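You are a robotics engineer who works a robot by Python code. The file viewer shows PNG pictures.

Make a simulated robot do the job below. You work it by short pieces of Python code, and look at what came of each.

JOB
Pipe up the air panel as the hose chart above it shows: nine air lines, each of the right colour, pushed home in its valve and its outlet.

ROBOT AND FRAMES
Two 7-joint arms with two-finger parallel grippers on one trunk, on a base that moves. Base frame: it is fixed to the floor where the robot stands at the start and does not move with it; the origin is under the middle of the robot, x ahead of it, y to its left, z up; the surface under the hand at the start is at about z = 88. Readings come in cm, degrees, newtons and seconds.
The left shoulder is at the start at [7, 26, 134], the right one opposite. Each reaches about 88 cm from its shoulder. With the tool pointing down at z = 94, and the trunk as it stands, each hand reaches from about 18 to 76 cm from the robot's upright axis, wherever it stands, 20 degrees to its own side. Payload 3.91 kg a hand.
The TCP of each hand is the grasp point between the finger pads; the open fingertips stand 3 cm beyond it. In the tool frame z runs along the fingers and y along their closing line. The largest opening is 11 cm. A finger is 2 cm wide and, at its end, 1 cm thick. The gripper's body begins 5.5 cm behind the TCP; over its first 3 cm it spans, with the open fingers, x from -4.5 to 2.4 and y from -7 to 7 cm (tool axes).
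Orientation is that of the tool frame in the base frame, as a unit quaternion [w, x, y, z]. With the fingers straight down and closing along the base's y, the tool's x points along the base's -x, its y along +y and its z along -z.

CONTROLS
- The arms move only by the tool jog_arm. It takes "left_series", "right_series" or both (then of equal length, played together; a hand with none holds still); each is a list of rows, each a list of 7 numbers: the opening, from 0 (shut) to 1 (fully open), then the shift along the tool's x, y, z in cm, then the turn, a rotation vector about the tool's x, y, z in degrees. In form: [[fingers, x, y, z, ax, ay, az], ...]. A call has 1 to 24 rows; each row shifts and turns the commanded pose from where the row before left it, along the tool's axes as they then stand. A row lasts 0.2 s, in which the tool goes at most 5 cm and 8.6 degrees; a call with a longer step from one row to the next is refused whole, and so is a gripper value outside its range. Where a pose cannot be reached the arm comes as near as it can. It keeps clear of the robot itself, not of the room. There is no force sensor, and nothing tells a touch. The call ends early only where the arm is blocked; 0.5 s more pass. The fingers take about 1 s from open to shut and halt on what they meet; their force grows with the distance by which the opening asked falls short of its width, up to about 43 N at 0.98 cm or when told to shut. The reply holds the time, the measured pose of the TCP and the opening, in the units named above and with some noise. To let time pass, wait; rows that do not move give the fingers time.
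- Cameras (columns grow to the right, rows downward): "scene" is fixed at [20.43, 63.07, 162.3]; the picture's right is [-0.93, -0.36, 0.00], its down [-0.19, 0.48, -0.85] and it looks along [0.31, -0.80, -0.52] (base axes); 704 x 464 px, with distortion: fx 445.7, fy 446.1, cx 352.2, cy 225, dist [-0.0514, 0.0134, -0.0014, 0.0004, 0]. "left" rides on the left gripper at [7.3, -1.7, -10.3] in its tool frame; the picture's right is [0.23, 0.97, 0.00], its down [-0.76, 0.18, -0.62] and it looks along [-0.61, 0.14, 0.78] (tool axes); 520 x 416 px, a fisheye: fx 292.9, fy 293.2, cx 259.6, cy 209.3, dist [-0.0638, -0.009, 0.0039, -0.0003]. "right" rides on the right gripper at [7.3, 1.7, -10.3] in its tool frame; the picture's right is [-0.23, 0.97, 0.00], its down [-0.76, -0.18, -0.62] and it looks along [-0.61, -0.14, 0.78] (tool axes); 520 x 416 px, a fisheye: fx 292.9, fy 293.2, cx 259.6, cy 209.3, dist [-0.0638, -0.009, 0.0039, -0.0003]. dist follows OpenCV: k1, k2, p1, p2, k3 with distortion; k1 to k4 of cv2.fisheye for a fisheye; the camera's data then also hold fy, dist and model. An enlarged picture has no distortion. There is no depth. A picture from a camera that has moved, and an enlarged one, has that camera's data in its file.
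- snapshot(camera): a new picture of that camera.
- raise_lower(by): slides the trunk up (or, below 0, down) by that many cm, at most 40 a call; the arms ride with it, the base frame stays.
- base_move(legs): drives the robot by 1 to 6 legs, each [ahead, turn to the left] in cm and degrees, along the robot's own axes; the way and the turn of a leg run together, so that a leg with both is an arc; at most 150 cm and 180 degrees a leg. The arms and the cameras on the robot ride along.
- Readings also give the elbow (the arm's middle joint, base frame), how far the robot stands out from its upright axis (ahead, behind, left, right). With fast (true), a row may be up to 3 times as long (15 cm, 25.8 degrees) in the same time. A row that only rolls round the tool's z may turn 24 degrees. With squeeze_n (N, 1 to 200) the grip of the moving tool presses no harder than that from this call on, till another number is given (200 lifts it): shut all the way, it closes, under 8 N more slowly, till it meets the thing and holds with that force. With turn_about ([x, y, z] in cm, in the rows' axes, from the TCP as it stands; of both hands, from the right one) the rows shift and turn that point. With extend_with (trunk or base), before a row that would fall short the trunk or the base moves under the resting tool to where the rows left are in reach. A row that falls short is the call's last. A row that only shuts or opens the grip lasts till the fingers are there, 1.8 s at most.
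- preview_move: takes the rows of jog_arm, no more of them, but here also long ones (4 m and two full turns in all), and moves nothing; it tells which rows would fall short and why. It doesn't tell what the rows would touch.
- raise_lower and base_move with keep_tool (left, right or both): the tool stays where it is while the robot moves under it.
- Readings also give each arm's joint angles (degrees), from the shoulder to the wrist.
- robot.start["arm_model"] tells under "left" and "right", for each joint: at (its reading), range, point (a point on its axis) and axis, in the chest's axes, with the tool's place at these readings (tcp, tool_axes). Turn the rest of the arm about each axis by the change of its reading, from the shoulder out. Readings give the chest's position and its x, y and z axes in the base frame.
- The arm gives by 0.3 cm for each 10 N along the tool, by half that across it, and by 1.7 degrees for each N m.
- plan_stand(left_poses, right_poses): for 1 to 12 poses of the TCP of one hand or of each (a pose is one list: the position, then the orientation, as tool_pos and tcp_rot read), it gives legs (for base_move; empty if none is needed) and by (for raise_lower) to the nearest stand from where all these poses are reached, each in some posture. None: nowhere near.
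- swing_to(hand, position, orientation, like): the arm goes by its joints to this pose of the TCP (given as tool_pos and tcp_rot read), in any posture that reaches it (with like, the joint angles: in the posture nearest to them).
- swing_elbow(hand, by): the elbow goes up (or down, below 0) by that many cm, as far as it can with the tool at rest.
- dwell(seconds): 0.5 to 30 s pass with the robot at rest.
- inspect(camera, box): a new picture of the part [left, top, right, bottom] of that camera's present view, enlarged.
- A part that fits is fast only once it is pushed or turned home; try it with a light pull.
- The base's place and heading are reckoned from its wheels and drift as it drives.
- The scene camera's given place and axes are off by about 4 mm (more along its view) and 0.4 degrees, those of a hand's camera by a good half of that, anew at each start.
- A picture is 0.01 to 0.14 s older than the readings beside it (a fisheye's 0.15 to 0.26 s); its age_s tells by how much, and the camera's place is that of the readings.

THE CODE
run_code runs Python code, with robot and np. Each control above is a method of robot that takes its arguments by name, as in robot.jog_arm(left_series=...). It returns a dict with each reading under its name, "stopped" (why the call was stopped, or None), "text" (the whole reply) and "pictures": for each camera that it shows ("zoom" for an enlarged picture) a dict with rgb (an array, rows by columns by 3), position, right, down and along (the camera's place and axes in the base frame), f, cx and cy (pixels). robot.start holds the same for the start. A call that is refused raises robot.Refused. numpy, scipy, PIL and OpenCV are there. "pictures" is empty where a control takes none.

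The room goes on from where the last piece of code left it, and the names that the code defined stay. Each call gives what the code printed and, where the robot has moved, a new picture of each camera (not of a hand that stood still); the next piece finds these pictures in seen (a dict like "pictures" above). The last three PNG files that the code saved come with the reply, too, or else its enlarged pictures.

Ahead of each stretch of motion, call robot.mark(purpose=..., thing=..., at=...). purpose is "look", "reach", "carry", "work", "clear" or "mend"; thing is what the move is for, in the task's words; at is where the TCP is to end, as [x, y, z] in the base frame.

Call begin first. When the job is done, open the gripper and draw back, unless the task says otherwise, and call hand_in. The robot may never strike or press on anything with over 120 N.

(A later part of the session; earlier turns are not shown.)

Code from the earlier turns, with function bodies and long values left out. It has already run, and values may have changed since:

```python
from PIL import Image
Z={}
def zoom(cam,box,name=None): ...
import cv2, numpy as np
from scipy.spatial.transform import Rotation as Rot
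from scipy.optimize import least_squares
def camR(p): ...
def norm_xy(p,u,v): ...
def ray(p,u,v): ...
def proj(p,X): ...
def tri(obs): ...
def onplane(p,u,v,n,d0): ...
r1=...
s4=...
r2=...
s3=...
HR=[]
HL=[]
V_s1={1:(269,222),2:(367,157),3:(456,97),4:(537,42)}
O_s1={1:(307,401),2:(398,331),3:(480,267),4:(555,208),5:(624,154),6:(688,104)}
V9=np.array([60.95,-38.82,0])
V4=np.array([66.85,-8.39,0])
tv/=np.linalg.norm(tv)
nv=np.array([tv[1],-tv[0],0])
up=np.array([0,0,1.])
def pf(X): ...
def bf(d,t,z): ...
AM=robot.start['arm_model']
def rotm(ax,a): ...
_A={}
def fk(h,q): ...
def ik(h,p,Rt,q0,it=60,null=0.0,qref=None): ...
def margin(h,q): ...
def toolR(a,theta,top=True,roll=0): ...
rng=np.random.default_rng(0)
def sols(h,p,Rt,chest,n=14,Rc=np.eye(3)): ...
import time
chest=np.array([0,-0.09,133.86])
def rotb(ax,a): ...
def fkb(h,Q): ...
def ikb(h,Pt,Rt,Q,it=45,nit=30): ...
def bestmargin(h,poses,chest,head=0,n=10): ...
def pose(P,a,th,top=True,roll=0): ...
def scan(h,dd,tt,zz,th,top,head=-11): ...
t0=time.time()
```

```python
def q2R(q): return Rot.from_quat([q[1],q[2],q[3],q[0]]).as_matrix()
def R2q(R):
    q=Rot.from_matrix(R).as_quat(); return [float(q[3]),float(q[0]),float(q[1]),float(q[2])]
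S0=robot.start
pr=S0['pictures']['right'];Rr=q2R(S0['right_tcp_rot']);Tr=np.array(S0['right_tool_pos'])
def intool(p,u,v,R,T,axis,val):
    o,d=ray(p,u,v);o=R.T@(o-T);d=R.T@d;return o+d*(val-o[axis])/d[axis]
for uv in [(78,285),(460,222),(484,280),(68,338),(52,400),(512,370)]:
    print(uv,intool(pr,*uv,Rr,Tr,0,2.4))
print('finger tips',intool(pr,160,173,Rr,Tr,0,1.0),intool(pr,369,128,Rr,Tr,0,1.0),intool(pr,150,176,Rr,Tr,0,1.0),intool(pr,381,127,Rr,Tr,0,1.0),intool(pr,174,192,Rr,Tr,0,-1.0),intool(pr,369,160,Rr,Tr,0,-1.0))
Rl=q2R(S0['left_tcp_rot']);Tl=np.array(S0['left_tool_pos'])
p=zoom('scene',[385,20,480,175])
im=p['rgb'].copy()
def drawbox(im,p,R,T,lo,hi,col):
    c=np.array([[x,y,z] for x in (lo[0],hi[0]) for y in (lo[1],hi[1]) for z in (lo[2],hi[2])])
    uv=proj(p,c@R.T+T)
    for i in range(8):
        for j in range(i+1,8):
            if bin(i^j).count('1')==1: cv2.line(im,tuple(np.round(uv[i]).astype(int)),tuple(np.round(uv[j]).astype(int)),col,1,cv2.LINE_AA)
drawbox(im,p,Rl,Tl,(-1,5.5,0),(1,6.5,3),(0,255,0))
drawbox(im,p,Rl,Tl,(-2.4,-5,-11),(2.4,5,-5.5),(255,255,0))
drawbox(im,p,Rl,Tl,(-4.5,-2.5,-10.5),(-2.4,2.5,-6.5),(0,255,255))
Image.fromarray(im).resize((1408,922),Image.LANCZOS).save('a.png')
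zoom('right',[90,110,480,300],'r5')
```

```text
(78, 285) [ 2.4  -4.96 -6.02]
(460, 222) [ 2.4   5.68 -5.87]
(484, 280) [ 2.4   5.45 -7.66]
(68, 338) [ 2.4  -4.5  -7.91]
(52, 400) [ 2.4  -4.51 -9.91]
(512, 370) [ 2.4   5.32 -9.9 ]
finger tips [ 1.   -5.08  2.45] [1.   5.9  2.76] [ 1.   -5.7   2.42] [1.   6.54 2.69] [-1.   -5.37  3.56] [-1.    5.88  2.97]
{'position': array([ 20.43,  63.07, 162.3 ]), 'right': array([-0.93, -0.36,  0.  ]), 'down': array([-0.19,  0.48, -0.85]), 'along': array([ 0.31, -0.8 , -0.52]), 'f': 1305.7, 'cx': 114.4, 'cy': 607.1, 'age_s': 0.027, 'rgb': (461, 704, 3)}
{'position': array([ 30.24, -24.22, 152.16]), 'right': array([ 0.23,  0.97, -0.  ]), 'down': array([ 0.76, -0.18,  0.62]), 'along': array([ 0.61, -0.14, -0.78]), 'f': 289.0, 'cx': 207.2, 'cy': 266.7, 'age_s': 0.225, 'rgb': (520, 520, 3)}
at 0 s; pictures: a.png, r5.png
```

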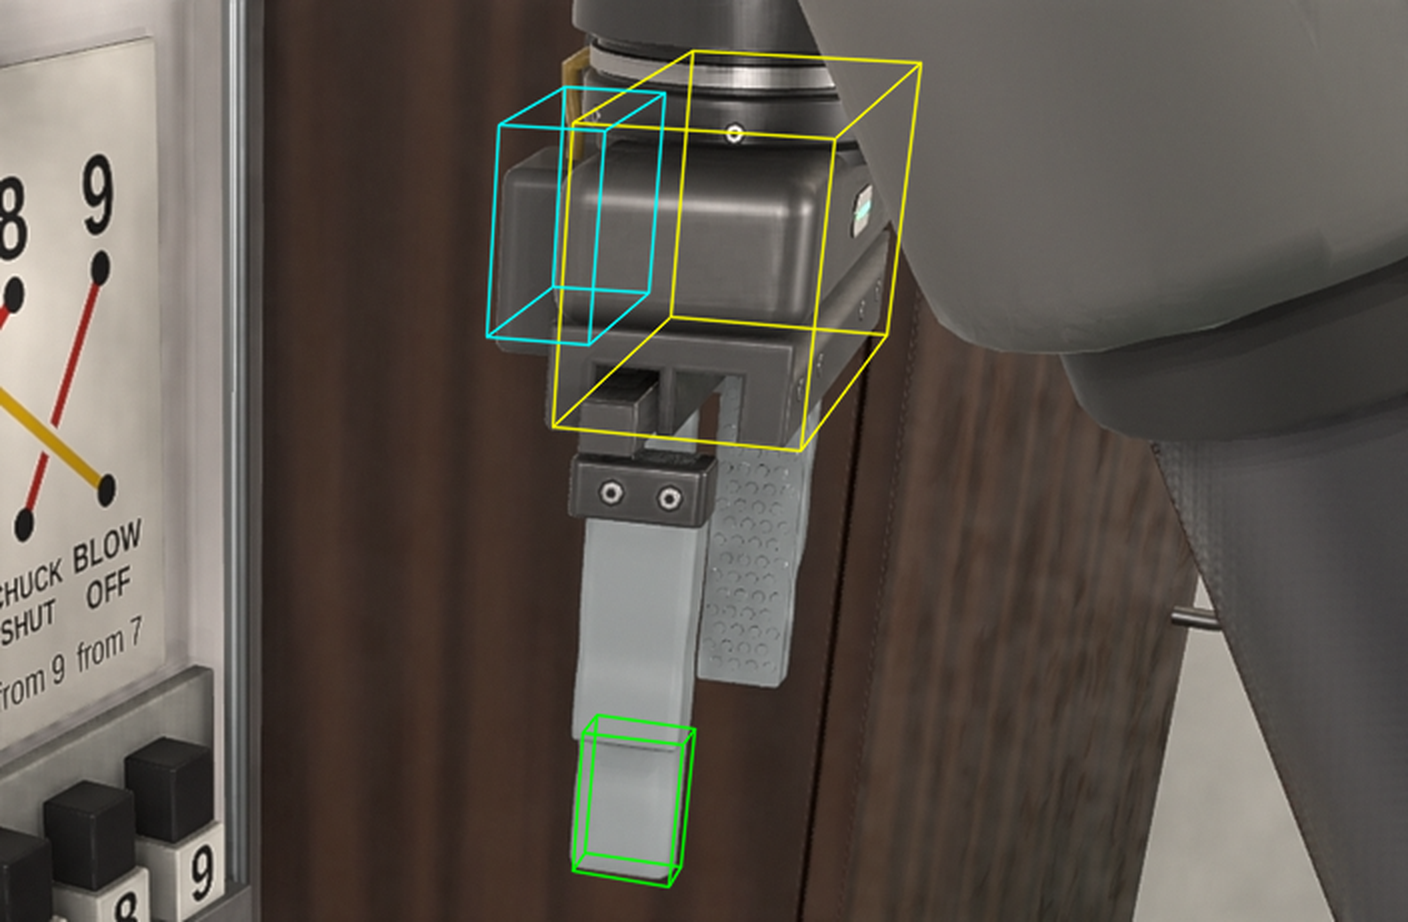

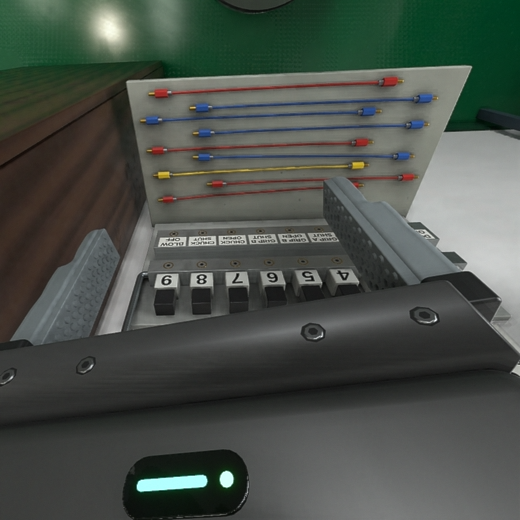

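```python
print('shelf corner',[ (pf(a[0]),a[1]) for a in [tri([(Z['s4'],686,192),(Z['r1'],27,90)]),tri([(Z['s6'],135,418),(Z['r2'],406,185)])]])
def scan2(dd,tt,zz,th=45,head=-11,top=False):
    chest=bf(dd,tt,zz)
    for h,s in (('right',1),('left',-1)):
        G=[(6.6,52.3),(11.4,49.6),(22,49.7),(5,40.7),(25,42),(10,30),(22,30)] if s>0 else [(9,-2.2),(14.4,-2.7),(25,-.5),(6.5,9.8),(22,7),(10,18),(22,18)]
        P=[pose(bf(d,t,88.8),s*tv,th,top) for d,t in G]
        T=(0,18.6,31,49.6) if s>0 else (49.6,31,18.6,0)
        for z in (99,110):
            for roll in (0,45,80):
                P+=[pose(bf(1,t,z),nv,th,top,s*roll) for t in T]
        m,Q=bestmargin(h,P,chest,head,n=12);m=m.round().astype(int)
        print(h[0],(dd,tt,zz,head),'G',m[:7],'O',m[7:11],m[11:15],m[15:19],'V',m[19:23],m[23:27],m[27:])
for dd in (62,58,54):
    for zz in (130,122,114):
        scan2(dd,25,zz)
```

```text
shelf corner [(array([27.01, -6.85, 88.12]), [0.11, 0.11]), (array([26.91, 56.55, 87.95]), [0.07, 0.07])]
r (62, 25, 130, -11) G [ 2 14 18 23 30 42 34] O [25 19 20 -9] [34 34 39 13] [47 41 43 17] V [  6  11   7 -11] [26 16 20 12] [34 29 35 20]
l (62, 25, 130, -11) G [ 6 10 17 25 29 40 36] O [24 20 19 -9] [34 33 38 13] [46 41 43 17] V [  6   4   7 -11] [26 16 20 11] [34 29 35 19]
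r (62, 25, 122, -11) G [ 7 16 18 26 29 44 26] O [ 11   9  11 -10] [28 26 33 13] [37 32 38  8] V [  1  -2   0 -13] [16  2 17  7] [22 24 30 19]
l (62, 25, 122, -11) G [10 12 17 28 28 42 27] O [ 11  11  11 -10] [27 25 33 12] [37 25 38 19] V [  1   9   0 -14] [ 7  8 18  7] [22 14 31 19]
r (62, 25, 114, -11) G [ 9 17 18 27 28 44 20] O [  1  10   8 -12] [14 10 12  9] [11 26 30 20] V [  3   6   7 -17] [8 9 7 9] [10  6 19 16]
l (62, 25, 114, -11) G [11 13 15 29 28 43 21] O [  2  10   7 -13] [20  2 16  9] [27 26 32 19] V [  2   7   7 -17] [7 4 9 7] [-1  4 19 16]
r (58, 25, 130, -11) G [ 8 16 19 27 30 45 28] O [20 17 14 -7] [27 26 35 14] [39 34 41 18] V [ 1 20  2 -9] [18 13 16 11] [26 22 28 21]
l (58, 25, 130, -11) G [ 9 13 17 28 29 42 30] O [20 15 14 -7] [27 26 35 13] [39 34 41 18] V [  1  20   5 -10] [18 13 17 10] [26 22 28 20]
r (58, 25, 122, -11) G [11 18 18 29 28 41 19] O [ 7  3  5 -8] [20 16 21 13] [30 25 31 20] V [ -2  17   8 -12] [11  5 25  8] [18 16 23 19]
l (58, 25, 122, -11) G [13 13 15 30 27 42 20] O [-1 19  5 -9] [19 16 22 12] [30 25 31 20] V [ -2  -5  -3 -13] [10  6 14  7] [18 16 23 19]
r (58, 25, 114, -11) G [12 18 16 30 22 35 12] O [ -2  19   7 -11] [16  9 21  8] [19 18 24 20] V [ -1  11  -6 -15] [ 1 14 27  9] [ 1 -1  8 17]
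l (58, 25, 114, -11) G [13 13 13 31 26 37 14] O [ -1  -3  -2 -12] [15  9 22  7] [23 18 24 19] V [ -2  -9   9 -16] [ 1 15 27  8] [ 1  1  8 17]
r (54, 25, 130, -11) G [11 18 18 29 29 41 22] O [12 12  9 -5] [19 19 28 15] [33 28 34 19] V [ 1 -3  4 -8] [10  0 20 10] [20 14 21 20]
l (54, 25, 130, -11) G [13 14 17 31 28 43 24] O [12 12  9 -6] [19 19 28 14] [33 28 35 19] V [ 0 16 -2 -9] [10  9 21  9] [19 14 22 19]
r (54, 25, 122, -11) G [13 18 16 31 23 33 12] O [ 6 15  2 -7] [12 11 20 12] [23 18 24 17] V [  2  17   6 -11] [ 7  7 18  6] [14  8 -4 19]
l (54, 25, 122, -11) G [14 13 14 -6 26 35 14] O [ 6 14  2 -8] [12 11 20 11] [23 17 25 19] V [  4  15   6 -12] [ 8  7 19  6] [12  8 16 18]
r (54, 25, 114, -11) G [14 18 14 31 17 27  6] O [ -2  17  -4 -10] [ 8  7 18  7] [15 10 17 20] V [ -2  18  -9 -13] [-1  8 19  7] [ 0  1  2 16]
l (54, 25, 114, -11) G [14 11 11 32 23 29  8] O [ -2  -6   5 -11] [ 8  8 19  6] [15 10 18 19] V [  0 -10   9 -14] [-1  8 20  4] [ 0  2  3 16]
at 0 s; pictures: none, as the robot has not moved
```

```python
scan2(58.3,27.2,130,head=-13)
scan2(58.3,26.2,130,head=-12)
scan2(58.3,26.2,133.8,head=-12)
chest=bf(58.3,26.2,130);Rc=rotm(up,np.radians(-12))
for h,P in [('right',pose(bf(6.6,52.3,88.8),tv,45,False)),('right',pose(bf(1,43.4,99),nv,45,False,60)),('left',pose(bf(6.6,9.8,88.8),-tv,45,False)),('left',pose(bf(9,-2.2,88.8),-tv,45,False)),('left',pose(bf(1,49.6,110),nv,45,False,-45))]:
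    S=sols(h,*P,chest,n=16,Rc=Rc)
    for q in S[:3]: print(h,q.round(0),round(margin(h,q)),[pf(Rc@x+chest).round(0).tolist() for x in fk(h,q)[2][3:6]])
    print()
import inspect as _i
print([m for m in dir(robot) if not m.startswith('_')])
```

```text
r (58.3, 27.2, 130, -13) G [ 9 17 20 27 32 41 29] O [22 18 15 -5] [30 27 35 16] [43 36 41 20] V [  0   1 -30  -8] [22 11 12 11] [31 23 29 21]
l (58.3, 27.2, 130, -13) G [ 9 11 16 28 27 42 31] O [18 15 14 -9] [24 26 36 12] [37 34 42 17] V [  1  19   4 -11] [16 14 20 10] [24 21 29 18]
r (58.3, 26.2, 130, -12) G [ 8 17 19 27 31 45 28] O [21 17 15 -6] [29 27 35 15] [41 35 41 19] V [ 2  1  7 -8] [20 12 14 11] [29 23 28 20]
l (58.3, 26.2, 130, -12) G [ 9 11 17 28 28 42 31] O [19 16 15 -9] [26 26 36 13] [38 34 42 17] V [  1  19   2 -11] [17 13 16 10] [25 21 29 19]
r (58.3, 26.2, 133.8, -12) G [ 6 16 20 25 31 44 34] O [25 22 20 -5] [33 31 38 15] [47 41 45 16] V [ 8  6  6 -7] [22 21 27 14] [33 27 32 21]
l (58.3, 26.2, 133.8, -12) G [  8  10  14  26 -13  41  36] O [23 20 19 -9] [30 30 40 12] [32 40 39 16] V [  8   4   6 -10] [19 19 30 12] [29 26 33 18]
right [ 64. -15. -87.  49. -43.   1.  52.] 8 [[19.0, 12.0, 115.0], [7.0, 31.0, 110.0], [7.0, 37.0, 104.0]]

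right [ 35.   0. -65.  94.   6. -47.  99.] 23 [[29.0, 2.0, 100.0], [20.0, 23.0, 104.0], [17.0, 30.0, 107.0]]
right [  95.  -14. -143.   94.   11.  -56. -163.] 4 [[15.0, 10.0, 131.0], [15.0, 24.0, 112.0], [17.0, 30.0, 107.0]]

left [ 56.   3. -71.  71. -53. -10.  47.] 26 [[19.0, 51.0, 110.0], [6.0, 31.0, 109.0], [7.0, 25.0, 104.0]]

left [ 56. -15. -69.  52. -50. -14.  41.] 8 [[21.0, 39.0, 111.0], [8.0, 20.0, 109.0], [9.0, 13.0, 104.0]]

left [ 46.  60. -41. 127. -48. -27. 148.] 17 [[34.0, 84.0, 118.0], [19.0, 67.0, 125.0], [17.0, 61.0, 121.0]]
left [ 68.  67. -73. 127. -32. -26. 150.] 17 [[34.0, 85.0, 124.0], [19.0, 67.0, 125.0], [17.0, 61.0, 121.0]]
left [120.   5. 147. 126.  83. -29. 160.] 0 [[17.0, 57.0, 146.0], [19.0, 67.0, 125.0], [17.0, 61.0, 121.0]]

['Refused', 'start']
at 0 s; pictures: none, as the robot has not moved
```

```python
q0R=np.array(S0['right_joint angles']);q0L=np.array(S0['left_joint angles'])
chest1=bf(58.3,27.3,133.8);Rc1=rotm(up,np.radians(-12))
Rt=toolR(tv,45,False);pg=bf(9,52.3,88.8)-11*Rt[:,2]+2*up
S=sols('right',pg,Rt,chest1,n=16,Rc=Rc1)
for q in S: print(q.round(0),round(margin('right',q)))
def showpath(h,qa,qb,chest,Rc,n=9):
    for s in np.linspace(0,1,n):
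        x,R,pts,_=fk(h,qa+(qb-qa)*s)
        print(round(s,2),'tip',pf(Rc@(x+3*R[:,2])+chest).round(0),'wr',pf(Rc@pts[5]+chest).round(0),'j5',pf(Rc@pts[4]+chest).round(0),'el',pf(Rc@pts[3]+chest).round(0))
showpath('right',q0R,S[0],chest1,Rc1)
print()
showpath('right',q0R,S[0],np.array([0,0,133.86]),np.eye(3))
Rt2=toolR(-tv,45,False);pg2=bf(9,9.8,88.8)-11*Rt2[:,2]+2*up
S2=sols('left',pg2,Rt2,chest1,n=16,Rc=Rc1)
for q in S2: print(q.round(0),round(margin('left',q)))
showpath('left',q0L,S2[0],chest1,Rc1)
```

```text
[ 67.  -0. -86.  77. -45.  -6.  63.] 23
0.0 tip [ 21.   1. 139.] wr [ 21.   1. 161.] j5 [ 27.   3. 165.] el [ 39. -18. 164.]
0.12 tip [ 16.   5. 135.] wr [ 16.   4. 157.] j5 [ 22.   5. 162.] el [ 32. -15. 162.]
0.25 tip [ 11.  10. 130.] wr [ 11.   8. 152.] j5 [ 16.   8. 158.] el [ 26. -13. 158.]
0.38 tip [  8.  16. 124.] wr [  8.  12. 146.] j5 [ 12.  11. 152.] el [ 21. -10. 154.]
0.5 tip [  6.  23. 118.] wr [  6.  16. 139.] j5 [  9.  14. 146.] el [ 17.  -7. 148.]
0.62 tip [  5.  29. 112.] wr [  5.  20. 132.] j5 [  7.  17. 139.] el [ 15.  -5. 141.]
0.75 tip [  6.  36. 107.] wr [  5.  24. 125.] j5 [  6.  20. 132.] el [ 14.  -2. 133.]
0.88 tip [  7.  42. 102.] wr [  6.  28. 118.] j5 [  6.  23. 125.] el [ 15.   1. 126.]
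1.0 tip [ 9. 47. 96.] wr [  9.  31. 112.] j5 [  8.  25. 117.] el [ 17.   4. 119.]

0.0 tip [ 25.   8. 139.] wr [ 25.   8. 161.] j5 [ 32.   9. 165.] el [ 39. -13. 164.]
0.12 tip [ 21.  14. 135.] wr [ 21.  13. 157.] j5 [ 27.  13. 162.] el [ 33. -10. 162.]
0.25 tip [ 18.  20. 130.] wr [ 17.  18. 152.] j5 [ 22.  17. 158.] el [ 28.  -6. 158.]
0.38 tip [ 16.  26. 124.] wr [ 15.  22. 146.] j5 [ 19.  20. 152.] el [ 23.  -2. 154.]
0.5 tip [ 15.  33. 118.] wr [ 13.  26. 139.] j5 [ 16.  24. 146.] el [ 20.   1. 148.]
0.62 tip [ 16.  40. 113.] wr [ 13.  31. 132.] j5 [ 14.  27. 139.] el [ 18.   4. 141.]
0.75 tip [ 18.  46. 107.] wr [ 14.  34. 125.] j5 [ 14.  30. 132.] el [ 18.   7. 134.]
0.88 tip [ 20.  51. 102.] wr [ 16.  38. 119.] j5 [ 15.  33. 125.] el [ 19.  10. 126.]
1.0 tip [23. 56. 97.] wr [ 20.  40. 112.] j5 [ 18.  35. 117.] el [ 22.  12. 119.]
[ 62.  13. -78.  89. -51. -10.  60.] 33
0.0 tip [ 28.  35. 140.] wr [ 28.  35. 162.] j5 [ 34.  37. 166.] el [ 33.  61. 167.]
0.12 tip [ 23.  31. 137.] wr [ 22.  34. 159.] j5 [ 28.  37. 164.] el [ 27.  60. 163.]
0.25 tip [ 20.  27. 133.] wr [ 17.  33. 154.] j5 [ 22.  37. 160.] el [ 22.  60. 158.]
0.38 tip [ 17.  24. 129.] wr [ 13.  32. 149.] j5 [ 17.  36. 155.] el [ 18.  60. 152.]
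0.5 tip [ 14.  21. 124.] wr [ 10.  32. 143.] j5 [ 12.  36. 149.] el [ 15.  59. 145.]
0.62 tip [ 11.  18. 118.] wr [  8.  31. 136.] j5 [  9.  36. 142.] el [ 14.  59. 138.]
0.75 tip [  9.  16. 112.] wr [  7.  31. 128.] j5 [  7.  36. 134.] el [ 13.  59. 131.]
0.88 tip [  9.  15. 105.] wr [  7.  31. 120.] j5 [  7.  37. 125.] el [ 15.  58. 123.]
1.0 tip [ 9. 15. 96.] wr [  9.  31. 112.] j5 [  8.  37. 117.] el [ 17.  58. 117.]
at 0 s; pictures: none, as the robot has not moved
```

```python
from scipy.spatial.transform import Slerp
ST=dict(robot.start);LOG=[]
def upd(r):
    global ST
    ST={**ST,**{k:v for k,v in r.items() if k!='pictures'}};LOG.append(r)
    if r.get('stopped'): print('STOPPED',r['stopped'])
    return r
def cur(h): return np.array(ST[h+'_tool_pos'],float),q2R(ST[h+'_tcp_rot'])
def mark(purpose,thing,at): robot.mark(purpose=purpose,thing=thing,at=[round(float(x),1) for x in at])
mark('reach','red air line for valve 1 (step up to the air panel)',pg)
r=upd(robot.base_move(legs=[[9,-12]]))
print(r['text'])
```

```text
time: 1.9
left_tool_pos: [40.35, 0.58, 143.72]
left_tcp_rot: [0.001, 0.105, 0.994, 0.0]
left_width: 10.99
left_joint angles: [151.9, 16.3, -89.8, 115.1, -74.0, 60.7, -161.5]
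left_elbow: [40.08, 27.0, 166.79]
right_tool_pos: [40.11, -34.36, 142.1]
right_tcp_rot: [0.001, 0.106, 0.994, 0.001]
right_width: 10.99
right_joint angles: [158.4, 33.7, -116.0, 115.5, -83.7, 55.9, 161.5]
right_elbow: [19.72, -48.69, 163.97]
trunk travel left (down, up): [-85.0, 9.0]
robot x, y, heading: [8.88, -1.11, -12.1]
stands out: [42.4, 28.4, 39.3, 52.3]
chest position: [8.86, -0.91, 133.99]
chest axes: [[0.9779, -0.2091, 0.0014], [0.2091, 0.9779, 0.0001], [-0.0014, 0.0002, 1.0]]
at 2 s; pictures: scene, right, left
```

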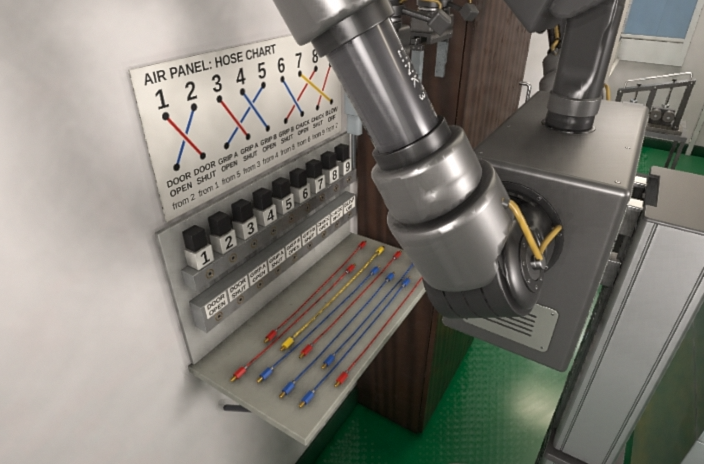

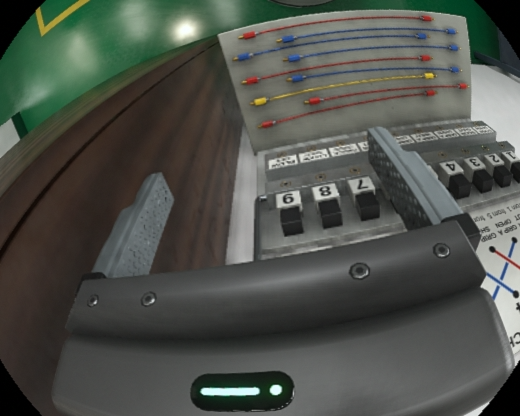

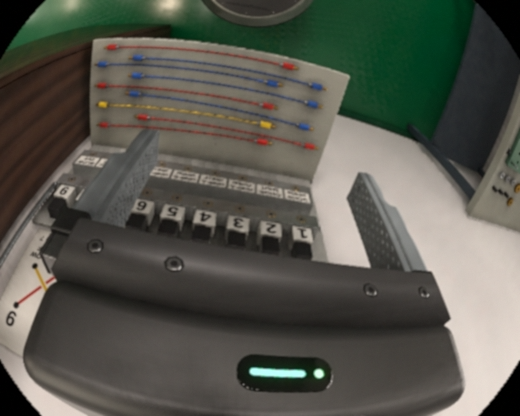

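```python
PICS={}
def zoom(cam,box,name=None,save=True):
    box=[int(round(b)) for b in box]
    r=robot.inspect(camera=cam,box=box)
    p=r['pictures']['zoom'];p['cam']=cam
    if cam!='scene': p['T'],p['R']=cur(cam)
    if name:
        Z[name]=p
        if save: Image.fromarray(p['rgb']).save(name+'.png')
    return p
zoom('left',[130,165,235,250],'l3')
zoom('left',[220,165,325,260],'l4')
zoom('left',[235,55,330,160],'l5')
zoom('right',[265,120,375,210],'r6',False)
zoom('right',[400,10,480,105],'r7',False)
zoom('left',[85,35,165,135],'l6',False)
zoom('right',[225,20,330,135],'r8',False)
print(Z['l3']['position'],Z['l3']['right'],Z['l3']['f'])
print(repr(Z['l3']['position'].tolist()),Z['l3']['right'].tolist())
```

```text
[ 32.96   0.46 153.94] [-0.02  1.   -0.  ] 1294.0
[32.96, 0.46, 153.94] [-0.0191, 0.9998, -0.0003]
at 2 s; pictures: l3.png, l4.png, l5.png
```

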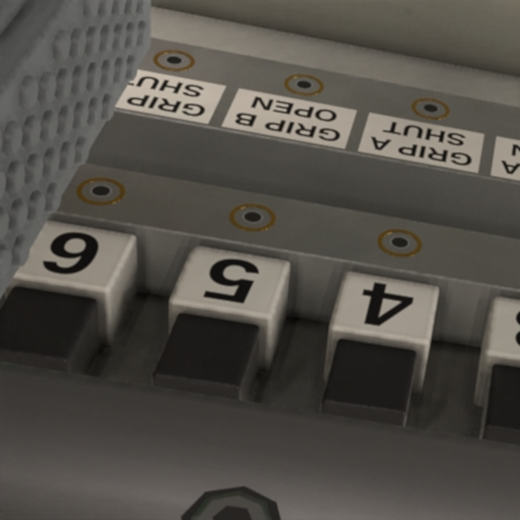

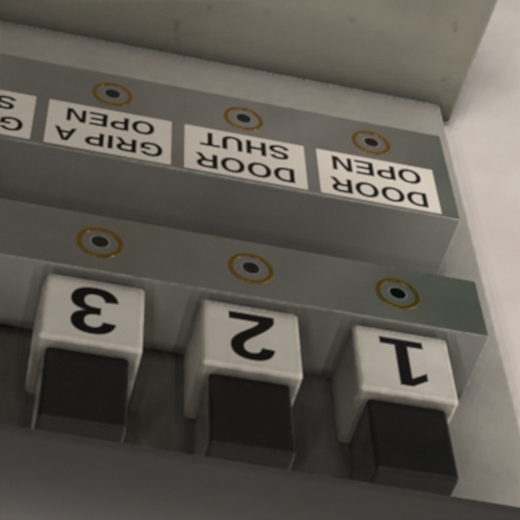

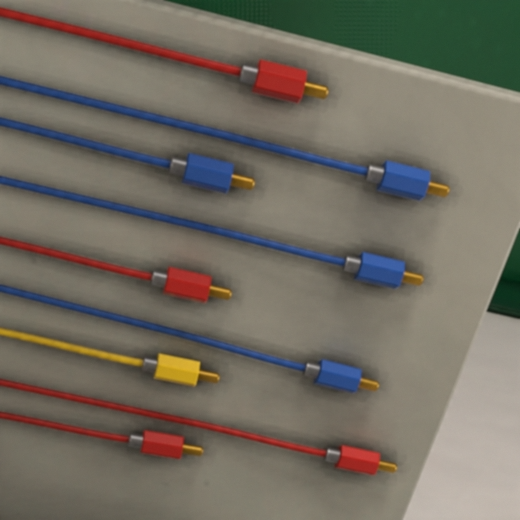

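```python
from scipy import ndimage as ndi
for k,p in Z.items():
    if 'cam' not in p:
        p['cam']={'s':'scene','r':'right','l':'left'}[k[0]];p['pre']=True
        if p['cam']!='scene': p['T']=np.array(S0[p['cam']+'_tool_pos']);p['R']=q2R(S0[p['cam']+'_tcp_rot'])
CAL={'left':np.zeros(6),'right':np.zeros(6),'scene':np.zeros(6),'drift':np.zeros(3)}
PAN=np.array([V9[0],V9[1],110.07,np.arctan2(nv[1],nv[0]),6.2,11.0,0,0])
# nominal mounts in the tool frame
MOUNT={}
for h in ('left','right'):
    ps=[S0['pictures'][h],seen[h]];Ts=[(np.array(S0[h+'_tool_pos']),q2R(S0[h+'_tcp_rot'])),cur(h)]
    for p,(T,R) in zip(ps,Ts): print(h,R.T@(p['position']-T),(R.T@camR(p)).round(4).tolist())
def corr(p,C=None):
    C=C or CAL;c=C[p['cam']];R=camR(p);pos=np.array(p['position'],float)
    pos=pos+R@c[:3];R=R@Rot.from_rotvec(np.radians(c[3:])).as_matrix()
    if p.get('pre') and p['cam']!='scene':
        D=rotm(up,np.radians(C['drift'][2]));pos=D@pos+np.r_[C['drift'][:2],0];R=D@R
    q=dict(p);q['position']=pos;q['right'],q['down'],q['along']=R.T;return q
def panelR(P): return Rot.from_euler('ZYX',[P[3],P[6],P[7]]).as_matrix()   # columns: n (into), t, up
def sock(row,k,P=None):
    P=PAN if P is None else P;R=panelR(P)
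    return P[:3]+R[:,1]*P[4]*(9-k)-(R[:,2]*P[5] if row=='O' else 0)
def rectify(p,X,e1,e2,half=1.8,res=0.02):
    g=np.arange(-half,half+1e-6,res);A,B=np.meshgrid(g,g)
    uv=proj(p,X+A.reshape(-1,1)*e1+B.reshape(-1,1)*e2).astype(np.float32)
    H,W=p['rgb'].shape[:2]
    im=cv2.remap(p['rgb'],uv[:,0].reshape(A.shape),uv[:,1].reshape(A.shape),cv2.INTER_LINEAR)
    return im,g
def find_sock(p,row,k,half=1.9):
    q=corr(p);X=sock(row,k);R=panelR(PAN);e1,e2=-R[:,1],-R[:,2]
    c=(X-q['position'])@camR(q)
    if c[2]<2:return None
    H,W=p['rgb'].shape[:2];uv=proj(q,[X+a*e1+b*e2 for a in(-1,1) for b in(-1,1)])
    if (uv<0).any() or (uv[:,0]>W).any() or (uv[:,1]>H).any():return None
    im,g=rectify(q,X,e1,e2,half);f=im.astype(np.float32)
    br=(f[...,0]-f[...,2])/(f.sum(2)/3+10);br=np.clip(br,0,0.7)
    gg=np.arange(-1.1,1.101,0.02);A,B=np.meshgrid(gg,gg);rr=np.hypot(A,B)
    tm=np.exp(-((rr-RING)/0.09)**2).astype(np.float32)
    m=cv2.matchTemplate(br,tm,cv2.TM_CCOEFF_NORMED);i,j=np.unravel_index(m.argmax(),m.shape)
    if min(i,j)==0 or max(i,j)==len(m)-1:return None
    di=0.5*(m[i-1,j]-m[i+1,j])/(m[i-1,j]-2*m[i,j]+m[i+1,j]);dj=0.5*(m[i,j-1]-m[i,j+1])/(m[i,j-1]-2*m[i,j]+m[i,j+1])
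    o=(len(m)-1)/2;a,b=(j+dj-o)*0.02,(i+di-o)*0.02
    return proj(q,X+a*e1+b*e2)[0],float(m.max()),(a,b),im
RING=0.82
for RING in (0.7,0.75,0.8,0.85,0.9):
    print(RING,[round(find_sock(Z['l4'],'V',k)[1],2) for k in (1,2,3)])
RING=0.8
ims=[]
for n in Z:
    for row in 'VO':
        for k in range(1,10):
            f=find_sock(Z[n],row,k)
            if f and f[1]>0.5: print(n,row,k,round(f[1],2),np.round(f[2],2),end=' | ');ims.append(f[3])
ims=ims[:40]+[ims[0]*0]*(40-len(ims[:40]))
Image.fromarray(np.vstack([np.hstack(ims[i:i+8]) for i in range(0,40,8)])).save('a.png')
```

```text
left [  7.4   -1.93 -10.37] [[0.2263, -0.7621, -0.6067], [0.9741, 0.1764, 0.1418], [-0.001, -0.623, 0.7822]]
left [  7.18  -1.66 -10.23] [[0.2276, -0.7609, -0.6076], [0.9738, 0.1779, 0.142], [0.0, -0.624, 0.7815]]
right [  7.21   1.79 -10.16] [[-0.2276, -0.762, -0.6063], [0.9737, -0.1767, -0.1435], [0.0023, -0.623, 0.7822]]
right [  7.41   1.77 -10.17] [[-0.2258, -0.7625, -0.6063], [0.9742, -0.1756, -0.142], [0.0018, -0.6227, 0.7824]]
0.7 [0.37, 0.34, 0.34]
0.75 [0.64, 0.62, 0.62]
0.8 [0.9, 0.89, 0.88]
0.85 [0.94, 0.94, 0.94]
0.9 [0.72, 0.74, 0.75]
s1 V 1 0.87 [-0.03 -0.14] | s1 V 2 0.87 [-0.06 -0.12] | s1 V 3 0.86 [-0.08 -0.1 ] | s1 V 4 0.85 [-0.09 -0.08] | s1 O 1 0.85 [-0.01 -0.16] | s1 O 2 0.86 [-0.03 -0.14] | s1 O 3 0.86 [-0.04 -0.12] | s1 O 4 0.85 [-0.05 -0.1 ] | s1 O 5 0.85 [-0.06 -0.07] | s1 O 6 0.84 [-0.05 -0.05] | s2 V 3 0.86 [-0.08 -0.1 ] | s2 V 4 0.85 [-0.09 -0.07] | s2 V 5 0.84 [-0.1  -0.06] | s2 V 6 0.83 [-0.1  -0.03] | s2 V 7 0.82 [-0.11 -0.01] | s2 V 8 0.81 [-0.1  0. ] | s2 V 9 0.82 [-0.09  0.02] | s2 O 6 0.83 [-0.06 -0.04] | s2 O 7 0.82 [-0.05 -0.02] | s2 O 8 0.8 [-0.04  0.01] | s2 O 9 0.8 [-0.03  0.04] | s3 O 1 0.86 [-0.01 -0.17] | r3 V 4 0.81 [0.04 0.06] | r3 V 5 0.81 [0.03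 0.07] | r3 V 6 0.82 [0.03 0.09] | r3 V 7 0.82 [0.03 0.1 ] | r3 V 8 0.83 [0.03 0.11] | r3 V 9 0.83 [0.03 0.12] | r3 O 4 0.76 [0.03 0.06] | r3 O 5 0.78 [0.03 0.07] | r3 O 6 0.79 [0.02 0.09] | r3 O 7 0.79 [0.02 0.1 ] | r3 O 8 0.79 [0.02 0.11] | r3 O 9 0.8 [0.03 0.13] | l1 V 3 0.68 [ 0.69 -0.08] | l1 V 4 0.69 [ 0.62 -0.02] | l1 V 7 0.72 [0.52 0.16] | l1 V 8 0.73 [0.52 0.22] | l1 V 9 0.74 [0.53 0.27] | l1 O 2 0.62 [ 0.77 -0.33] | l1 O 3 0.61 [ 0.68 -0.26] | l1 O 4 0.61 [ 0.63 -0.15] | l1 O 7 0.63 [0.5  0.06] | l1 O 8 0.65 [0.51 0.13] | l1 O 9 0.65 [0.51 0.22] | l2 V 3 0.7 [ 0.69 -0.1 ] | l2 V 4 0.71 [ 0.63 -0.05] | l2 V 7 0.75 [0.52 0.14] | l2 V 8 0.74 [0.51 0.2 ] | l2 V 9 0.76 [0.52 0.26] | l2 O 2 0.66 [ 0.78 -0.35] | l2 O 3 0.66 [ 0.68 -0.26] | l2 O 4 0.66 [ 0.62 -0.15] | l2 O 7 0.63 [0.51 0.06] | l2 O 8 0.66 [0.51 0.13] | l2 O 9 0.71 [0.52 0.21] | s6 V 2 0.77 [-0.09 -0.17] | s6 V 3 0.73 [-0.11 -0.15] | s6 V 4 0.71 [-0.12 -0.13] | s6 V 5 0.67 [-0.12 -0.1 ] | s6 V 6 0.67 [-0.17 -0.1 ] | s6 V 7 0.66 [-0.16 -0.08] | s6 V 8 0.61 [-0.15 -0.05] | s6 O 2 0.75 [-0.06 -0.19] | s6 O 3 0.71 [-0.09 -0.18] | s6 O 4 0.67 [-0.1  -0.17] | s6 O 5 0.67 [-0.11 -0.14] | s6 O 6 0.63 [-0.13 -0.12] | s6 O 7 0.54 [-0.14 -0.11] | r4 V 6 0.54 [0.07 0.14] | r5 V 4 0.63 [0.07 0.1 ] | r5 V 5 0.65 [0.07 0.11] | r5 V 6 0.61 [0.06 0.14] | r5 V 7 0.63 [0.06 0.16] | r5 V 8 0.62 [0.07 0.14] | r5 V 9 0.66 [0.09 0.19] | r5 O 4 0.52 [0.07 0.1 ] | l3 V 4 0.88 [ 0.33 -0.11] | l3 V 5 0.87 [ 0.32 -0.04] | l3 V 6 0.86 [0.33 0.03] | l3 O 4 0.87 [ 0.31 -0.28] | l3 O 5 0.86 [ 0.29 -0.19] | l3 O 6 0.86 [ 0.28 -0.1 ] | l4 V 1 0.9 [ 0.47 -0.33] | l4 V 2 0.89 [ 0.41 -0.26] | l4 V 3 0.88 [ 0.36 -0.19] | l4 O 1 0.84 [ 0.5  -0.54] | l4 O 2 0.89 [ 0.42 -0.45] | l4 O 3 0.88 [ 0.36 -0.37] | r6 V 7 0.8 [-0.05  0.48] | r6 V 8 0.8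 [0.06 0.49] | r6 V 9 0.79 [0.17 0.51] | r6 O 6 0.57 [-0.05  0.56] | r6 O 7 0.8 [-0.03  0.56] | r6 O 8 0.8 [0.07 0.57] | r6 O 9 0.8 [0.16 0.59] |
at 2 s; pictures: a.png
```

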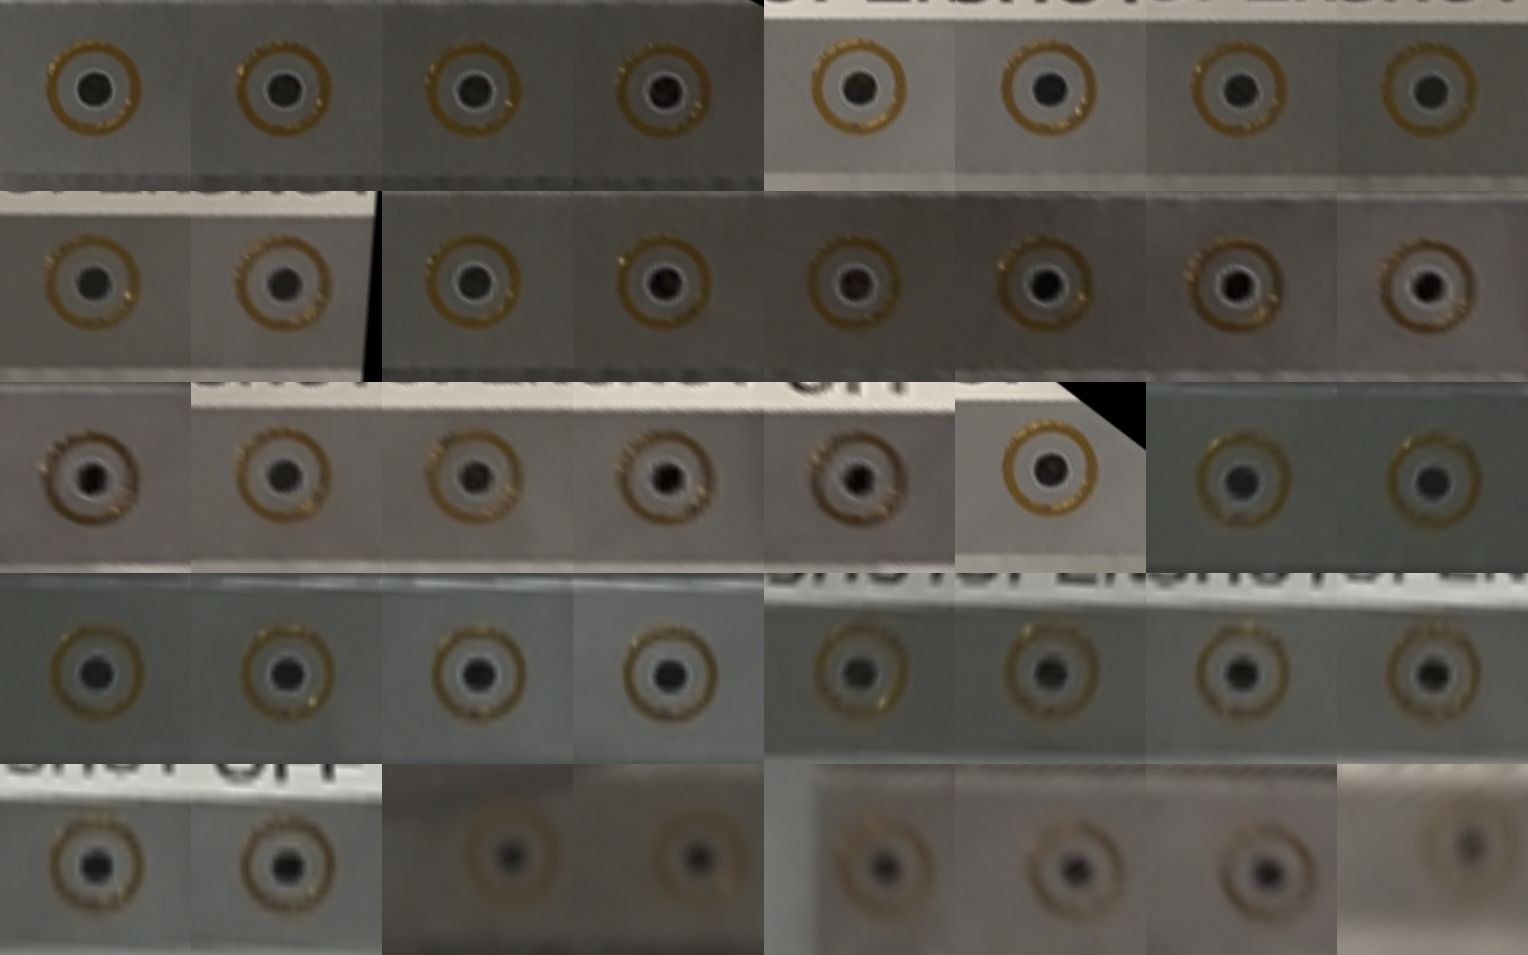

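```python
for i in range(4):
    r=robot.snapshot(camera='right');p=r['pictures']['right']
    print([k for k in r if k!='pictures'],p['position'].tolist(),p['right'].tolist(),p['along'].tolist(),p['age_s'])
print(r['text'])
Rt=toolR(tv,45,False)
def rows_from(p0,R0,path,grips):
    rows=[];p,R=p0,R0
    for (p1,R1),g in zip(path,grips):
        rows.append([float(g)]+[float(x) for x in R.T@(p1-p)]+[float(x) for x in np.degrees(Rot.from_matrix(R.T@R1).as_rotvec())]);p,R=p1,R1
    return rows
T,R=cur('right')
r=robot.preview_move(right_series=rows_from(T,R,[(bf(22,20,125),Slerp([0,1],Rot.from_matrix([R,Rt]))(0.5).as_matrix()),(pg,Rt)],[0.5,0.3]))
print(r)
```

```text
['stopped', 'text', 'taken'] [33.22, -31.09, 152.26] [0.4262, 0.9046, 0.0007] [0.5645, -0.2653, -0.7816] 0.252
['stopped', 'text', 'taken'] [33.22, -31.09, 152.26] [0.4262, 0.9046, 0.0007] [0.5645, -0.2653, -0.7816] 0.252
['stopped', 'text', 'taken'] [33.22, -31.09, 152.26] [0.4262, 0.9046, 0.0007] [0.5645, -0.2653, -0.7816] 0.252
['stopped', 'text', 'taken'] [33.22, -31.09, 152.26] [0.4262, 0.9046, 0.0007] [0.5645, -0.2653, -0.7816] 0.252
taken
{'stopped': None, 'text': 'right hand would fall short: row 1, 2 (row 1: joint 7 at its end (1 is at the shoulder); short by 18.9 cm and 36.0 degrees; another posture of the arm reaches the last pose; with extend_with the robot looks for a place from which the rows are in reach)', 'right hand would fall short': 'row 1, 2 (row 1: joint 7 at its end (1 is at the shoulder); short by 18.9 cm and 36.0 degrees; another posture of the arm reaches the last pose; with extend_with the robot looks for a place from which the rows are in reach)', 'pictures': {}}
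at 2 s; pictures: scene
```

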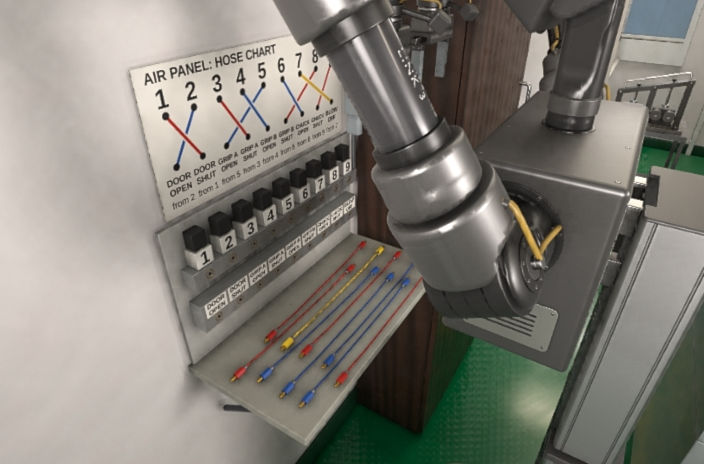

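```python
RING=0.83
OBS=[]   # (picture name,row,k,uv)
def add_socks(n,thr=0.72,skip=(),verbose=True):
    global OBS
    OBS=[o for o in OBS if o[0]!=n];out=[]
    for row in 'VO':
        for k in range(1,10):
            if (row,k) in skip: continue
            f=find_sock(Z[n],row,k)
            if f and f[1]>thr: OBS.append((n,row,k,f[0]));out.append(f'{row}{k} {f[1]:.2f} ({f[2][0]:+.2f},{f[2][1]:+.2f})')
    if verbose: print(n,' | '.join(out))
for n in ['s1','s2','r3','l2','l3','l4','r6']: add_socks(n,0.66,verbose=False)
PTS={}  # free points: name -> list of (picture,uv)
for i in range(9):
    PTS[f'R{i+1}']=[('r1',r1[i][2:]),('s4',s4[i][2:])]
    PTS[f'L{i+1}']=[('s3',s3[i][2:])]+([('r2',r2[i][2:])] if i<8 else [])
for i,uv in enumerate([(280,80.5),(407,180.5),(209,174),(381,270.5),(188,285),(340,376),(177.5,370),(359,460),(163,444.5)]): PTS[f'L{i+1}'].append(('l5',uv))
XP={}
for k,o in PTS.items(): XP[k]=tri([(corr(Z[n]),*uv) for n,uv in o])[0]
TOBS=[]  # (picture, point in tool frame, uv, sigma)
MNT={'left':(np.array([7.3,-1.75,-10.27]),np.array([[0.227,-0.7617,-0.6068],[0.9739,0.1775,0.1415],[0,-0.623,0.7822]])),
     'right':(np.array([7.3,1.75,-10.27]),np.array([[-0.227,-0.7617,-0.6068],[0.9739,-0.1775,-0.1415],[0,-0.623,0.7822]]))}
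def toolpose(p):
    m,Rm=MNT[p['cam']];U,_,Vt=np.linalg.svd(Rm);R=camR(p)@(U@Vt).T
    return np.array(p['position'])-R@m,R
def BA(verbose=True):
    global PAN,CAL,XP
    keys=list(PTS)
    def unpack(x):
        return x[:8],{'left':x[8:14],'right':x[14:20],'scene':x[20:26],'drift':x[26:29]},{k:x[29+3*i:32+3*i] for i,k in enumerate(keys)}
    names=sorted({o[0] for o in OBS}|{n for v in PTS.values() for n,_ in v}|{o[0] for o in TOBS})
    def res(x,split=False):
        P,C,X=unpack(x);Q={n:corr(Z[n],C) for n in names};RR={n:camR(Q[n]) for n in names};out=[];tags=[]
        def e(n,Xw,uv,s0):
            q=Q[n];c=(Xw-q['position'])@RR[n];ex=(c[:2]/c[2]-np.array([(uv[0]-q['cx'])/q['f'],(uv[1]-q['cy'])/q['f']]))*c[2]**2/np.linalg.norm(c)
            return ex if split else ex/np.hypot(s0,0.0004*np.linalg.norm(c))
        Rp=panelR(P)
        for n,row,k,uv in OBS: out.append(e(n,P[:3]+Rp[:,1]*P[4]*(9-k)-(Rp[:,2]*P[5] if row=='O' else 0),uv,0.02));tags.append(n)
        for k in keys:
            for n,uv in PTS[k]: out.append(e(n,X[k],uv,0.04));tags.append(n)
        for n,xt,uv,s in TOBS:
            T,R=toolpose(Z[n]);out.append(e(n,T+R@xt,uv,s));tags.append(n)
        if split:return out,tags
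        pri=[C['left']/[.2,.2,.2,.25,.25,.25],C['right']/[.2,.2,.2,.25,.25,.25],C['scene']/[.4,.4,.8,.4,.4,.4],C['drift']/[.3,.3,.3],P[6:8]/0.002]
        return np.concatenate(out+pri)
    x0=np.concatenate([PAN,CAL['left'],CAL['right'],CAL['scene'],CAL['drift']]+[XP[k] for k in keys])
    s=least_squares(res,x0,loss='soft_l1',f_scale=2,x_scale='jac',max_nfev=25)
    PAN,CAL,XP=unpack(s.x)
    if verbose:
        sd=np.sqrt(np.diag(np.linalg.inv(s.jac.T@s.jac)))
        print('PAN',PAN[:3],np.degrees(PAN[3]).round(2),PAN[4:6].round(3).tolist(),np.degrees(PAN[6:]),'sd',sd[:3])
        for k in CAL: print(k,CAL[k])
        o,t=res(s.x,True);o=np.array(o);t=np.array(t)
        print({n:round(float(np.sqrt((o[t==n]**2).mean())),3) for n in names})
    setframe()
def setframe():
    global V9,tv,nv
    V9=np.r_[PAN[:2],0];nv=np.array([np.cos(PAN[3]),np.sin(PAN[3]),0]);tv=np.array([-nv[1],nv[0],0])
BA()
for k in XP: print(k,pf(XP[k]),end=' ')
print()
for h in ('left','right'):
    print(toolpose({**seen[h],'cam':h})[0],ST[h+'_tool_pos'])
```

```text
PAN [ 60.71 -39.   110.01] -11.34 [6.197, 10.966] [-0.02  0.03] sd [0.26 0.25 0.31]
left [-0.08 -0.03 -0.12  0.07  0.24 -0.28]
right [ 0.1   0.04  0.03 -0.03 -0.32  0.19]
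scene [-0.06  0.27 -0.03  0.15  0.16  0.23]
drift [-0.12  0.15 -0.06]
{'l2': 0.117, 'l3': 0.049, 'l4': 0.028, 'l5': 0.034, 'r1': 0.01, 'r2': 0.035, 'r3': 0.022, 'r6': 0.069, 's1': 0.01, 's2': 0.008, 's3': 0.018, 's4': 0.018}
R1 [24.84 -0.53 88.86] L1 [25.12 42.02 88.86] R2 [22.09  7.1  88.92] L2 [22.14 49.65 89.  ] R3 [20.26 -3.04 88.74] L3 [20.2  39.61 88.94] R4 [17.52  7.39 88.84] L4 [17.49 49.9  88.92] R5 [14.43 -2.73 88.79] L5 [14.47 39.91 88.93] R6 [12.65  6.97 88.81] L6 [11.36 49.6  88.98] R7 [ 9.11 -2.21 88.79] L7 [ 9.65 40.49 88.88] R8 [ 6.54  9.78 88.79] L8 [ 6.62 52.35 88.97] R9 [ 3.17 -1.94 88.72] L9 [ 5.   40.67 88.95] 
[ 40.5    0.65 143.69] [40.35, 0.58, 143.72]
[ 40.   -34.33 142.  ] [40.11, -34.36, 142.1]
at 2 s; pictures: none, as the robot has not moved
```

```python
for box in ([240,185,300,245],[220,165,325,260],[170,120,350,270],[100,60,400,300]):
    p=zoom('left',box,'tmp',False)
    print(box,p['f'],p['cx'],p['cy'],[np.round(find_sock(p,r_,k)[2],3).tolist() for r_,k in (('V',2),('O',2))])
for box in ([200,250,240,290],[170,220,290,330],[120,160,360,380]):
    p=zoom('scene',box,'tmp',False)
    print(box,p['f'],[np.round(find_sock(p,r_,k)[2],3).tolist() for r_,k in (('V',1),)])
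for n in ('l2','r6','l3'):
    add_socks(n,0.66)
```

```text
[240, 185, 300, 245] 1939.8 189.4 221.6 [[-0.038, 0.03], [-0.026, -0.023]]
[220, 165, 325, 260] 1410.6 194.6 243.4 [[-0.037, 0.027], [-0.024, -0.022]]
[170, 120, 350, 270] 781.2 258.5 303.2 [[-0.021, 0.058], [-0.005, 0.012]]
[100, 60, 400, 300] 391.8 281.8 318.8 [[-0.018, 0.073], [0.008, 0.014]]
[200, 250, 240, 290] 5079.8 [[0.021, -0.0]]
[170, 220, 290, 330] 1846.5 [[0.009, -0.012]]
[120, 160, 360, 380] 916.8 [[-0.013, -0.042]]
l2 V3 0.71 (+0.24,+0.11) | V4 0.72 (+0.20,+0.09) | V7 0.76 (+0.06,+0.05) | V8 0.78 (+0.01,+0.04) | V9 0.80 (-0.04,+0.03) | O2 0.66 (+0.28,+0.09) | O3 0.66 (+0.24,+0.08) | O8 0.68 (+0.03,+0.00) | O9 0.72 (-0.03,-0.00)
r6 V7 0.94 (-0.00,+0.08) | V8 0.94 (+0.05,+0.07) | V9 0.94 (+0.11,+0.07) | O7 0.92 (+0.05,+0.11) | O8 0.92 (+0.09,+0.10) | O9 0.93 (+0.14,+0.10)
l3 V4 0.94 (-0.03,-0.03) | V5 0.94 (-0.03,-0.07) | V6 0.94 (-0.05,-0.10) | O4 0.92 (-0.04,-0.10) | O5 0.92 (-0.05,-0.14) | O6 0.93 (-0.08,-0.18)
at 2 s; pictures: 036_zoom.png, 037_zoom.png, 038_zoom.png
```

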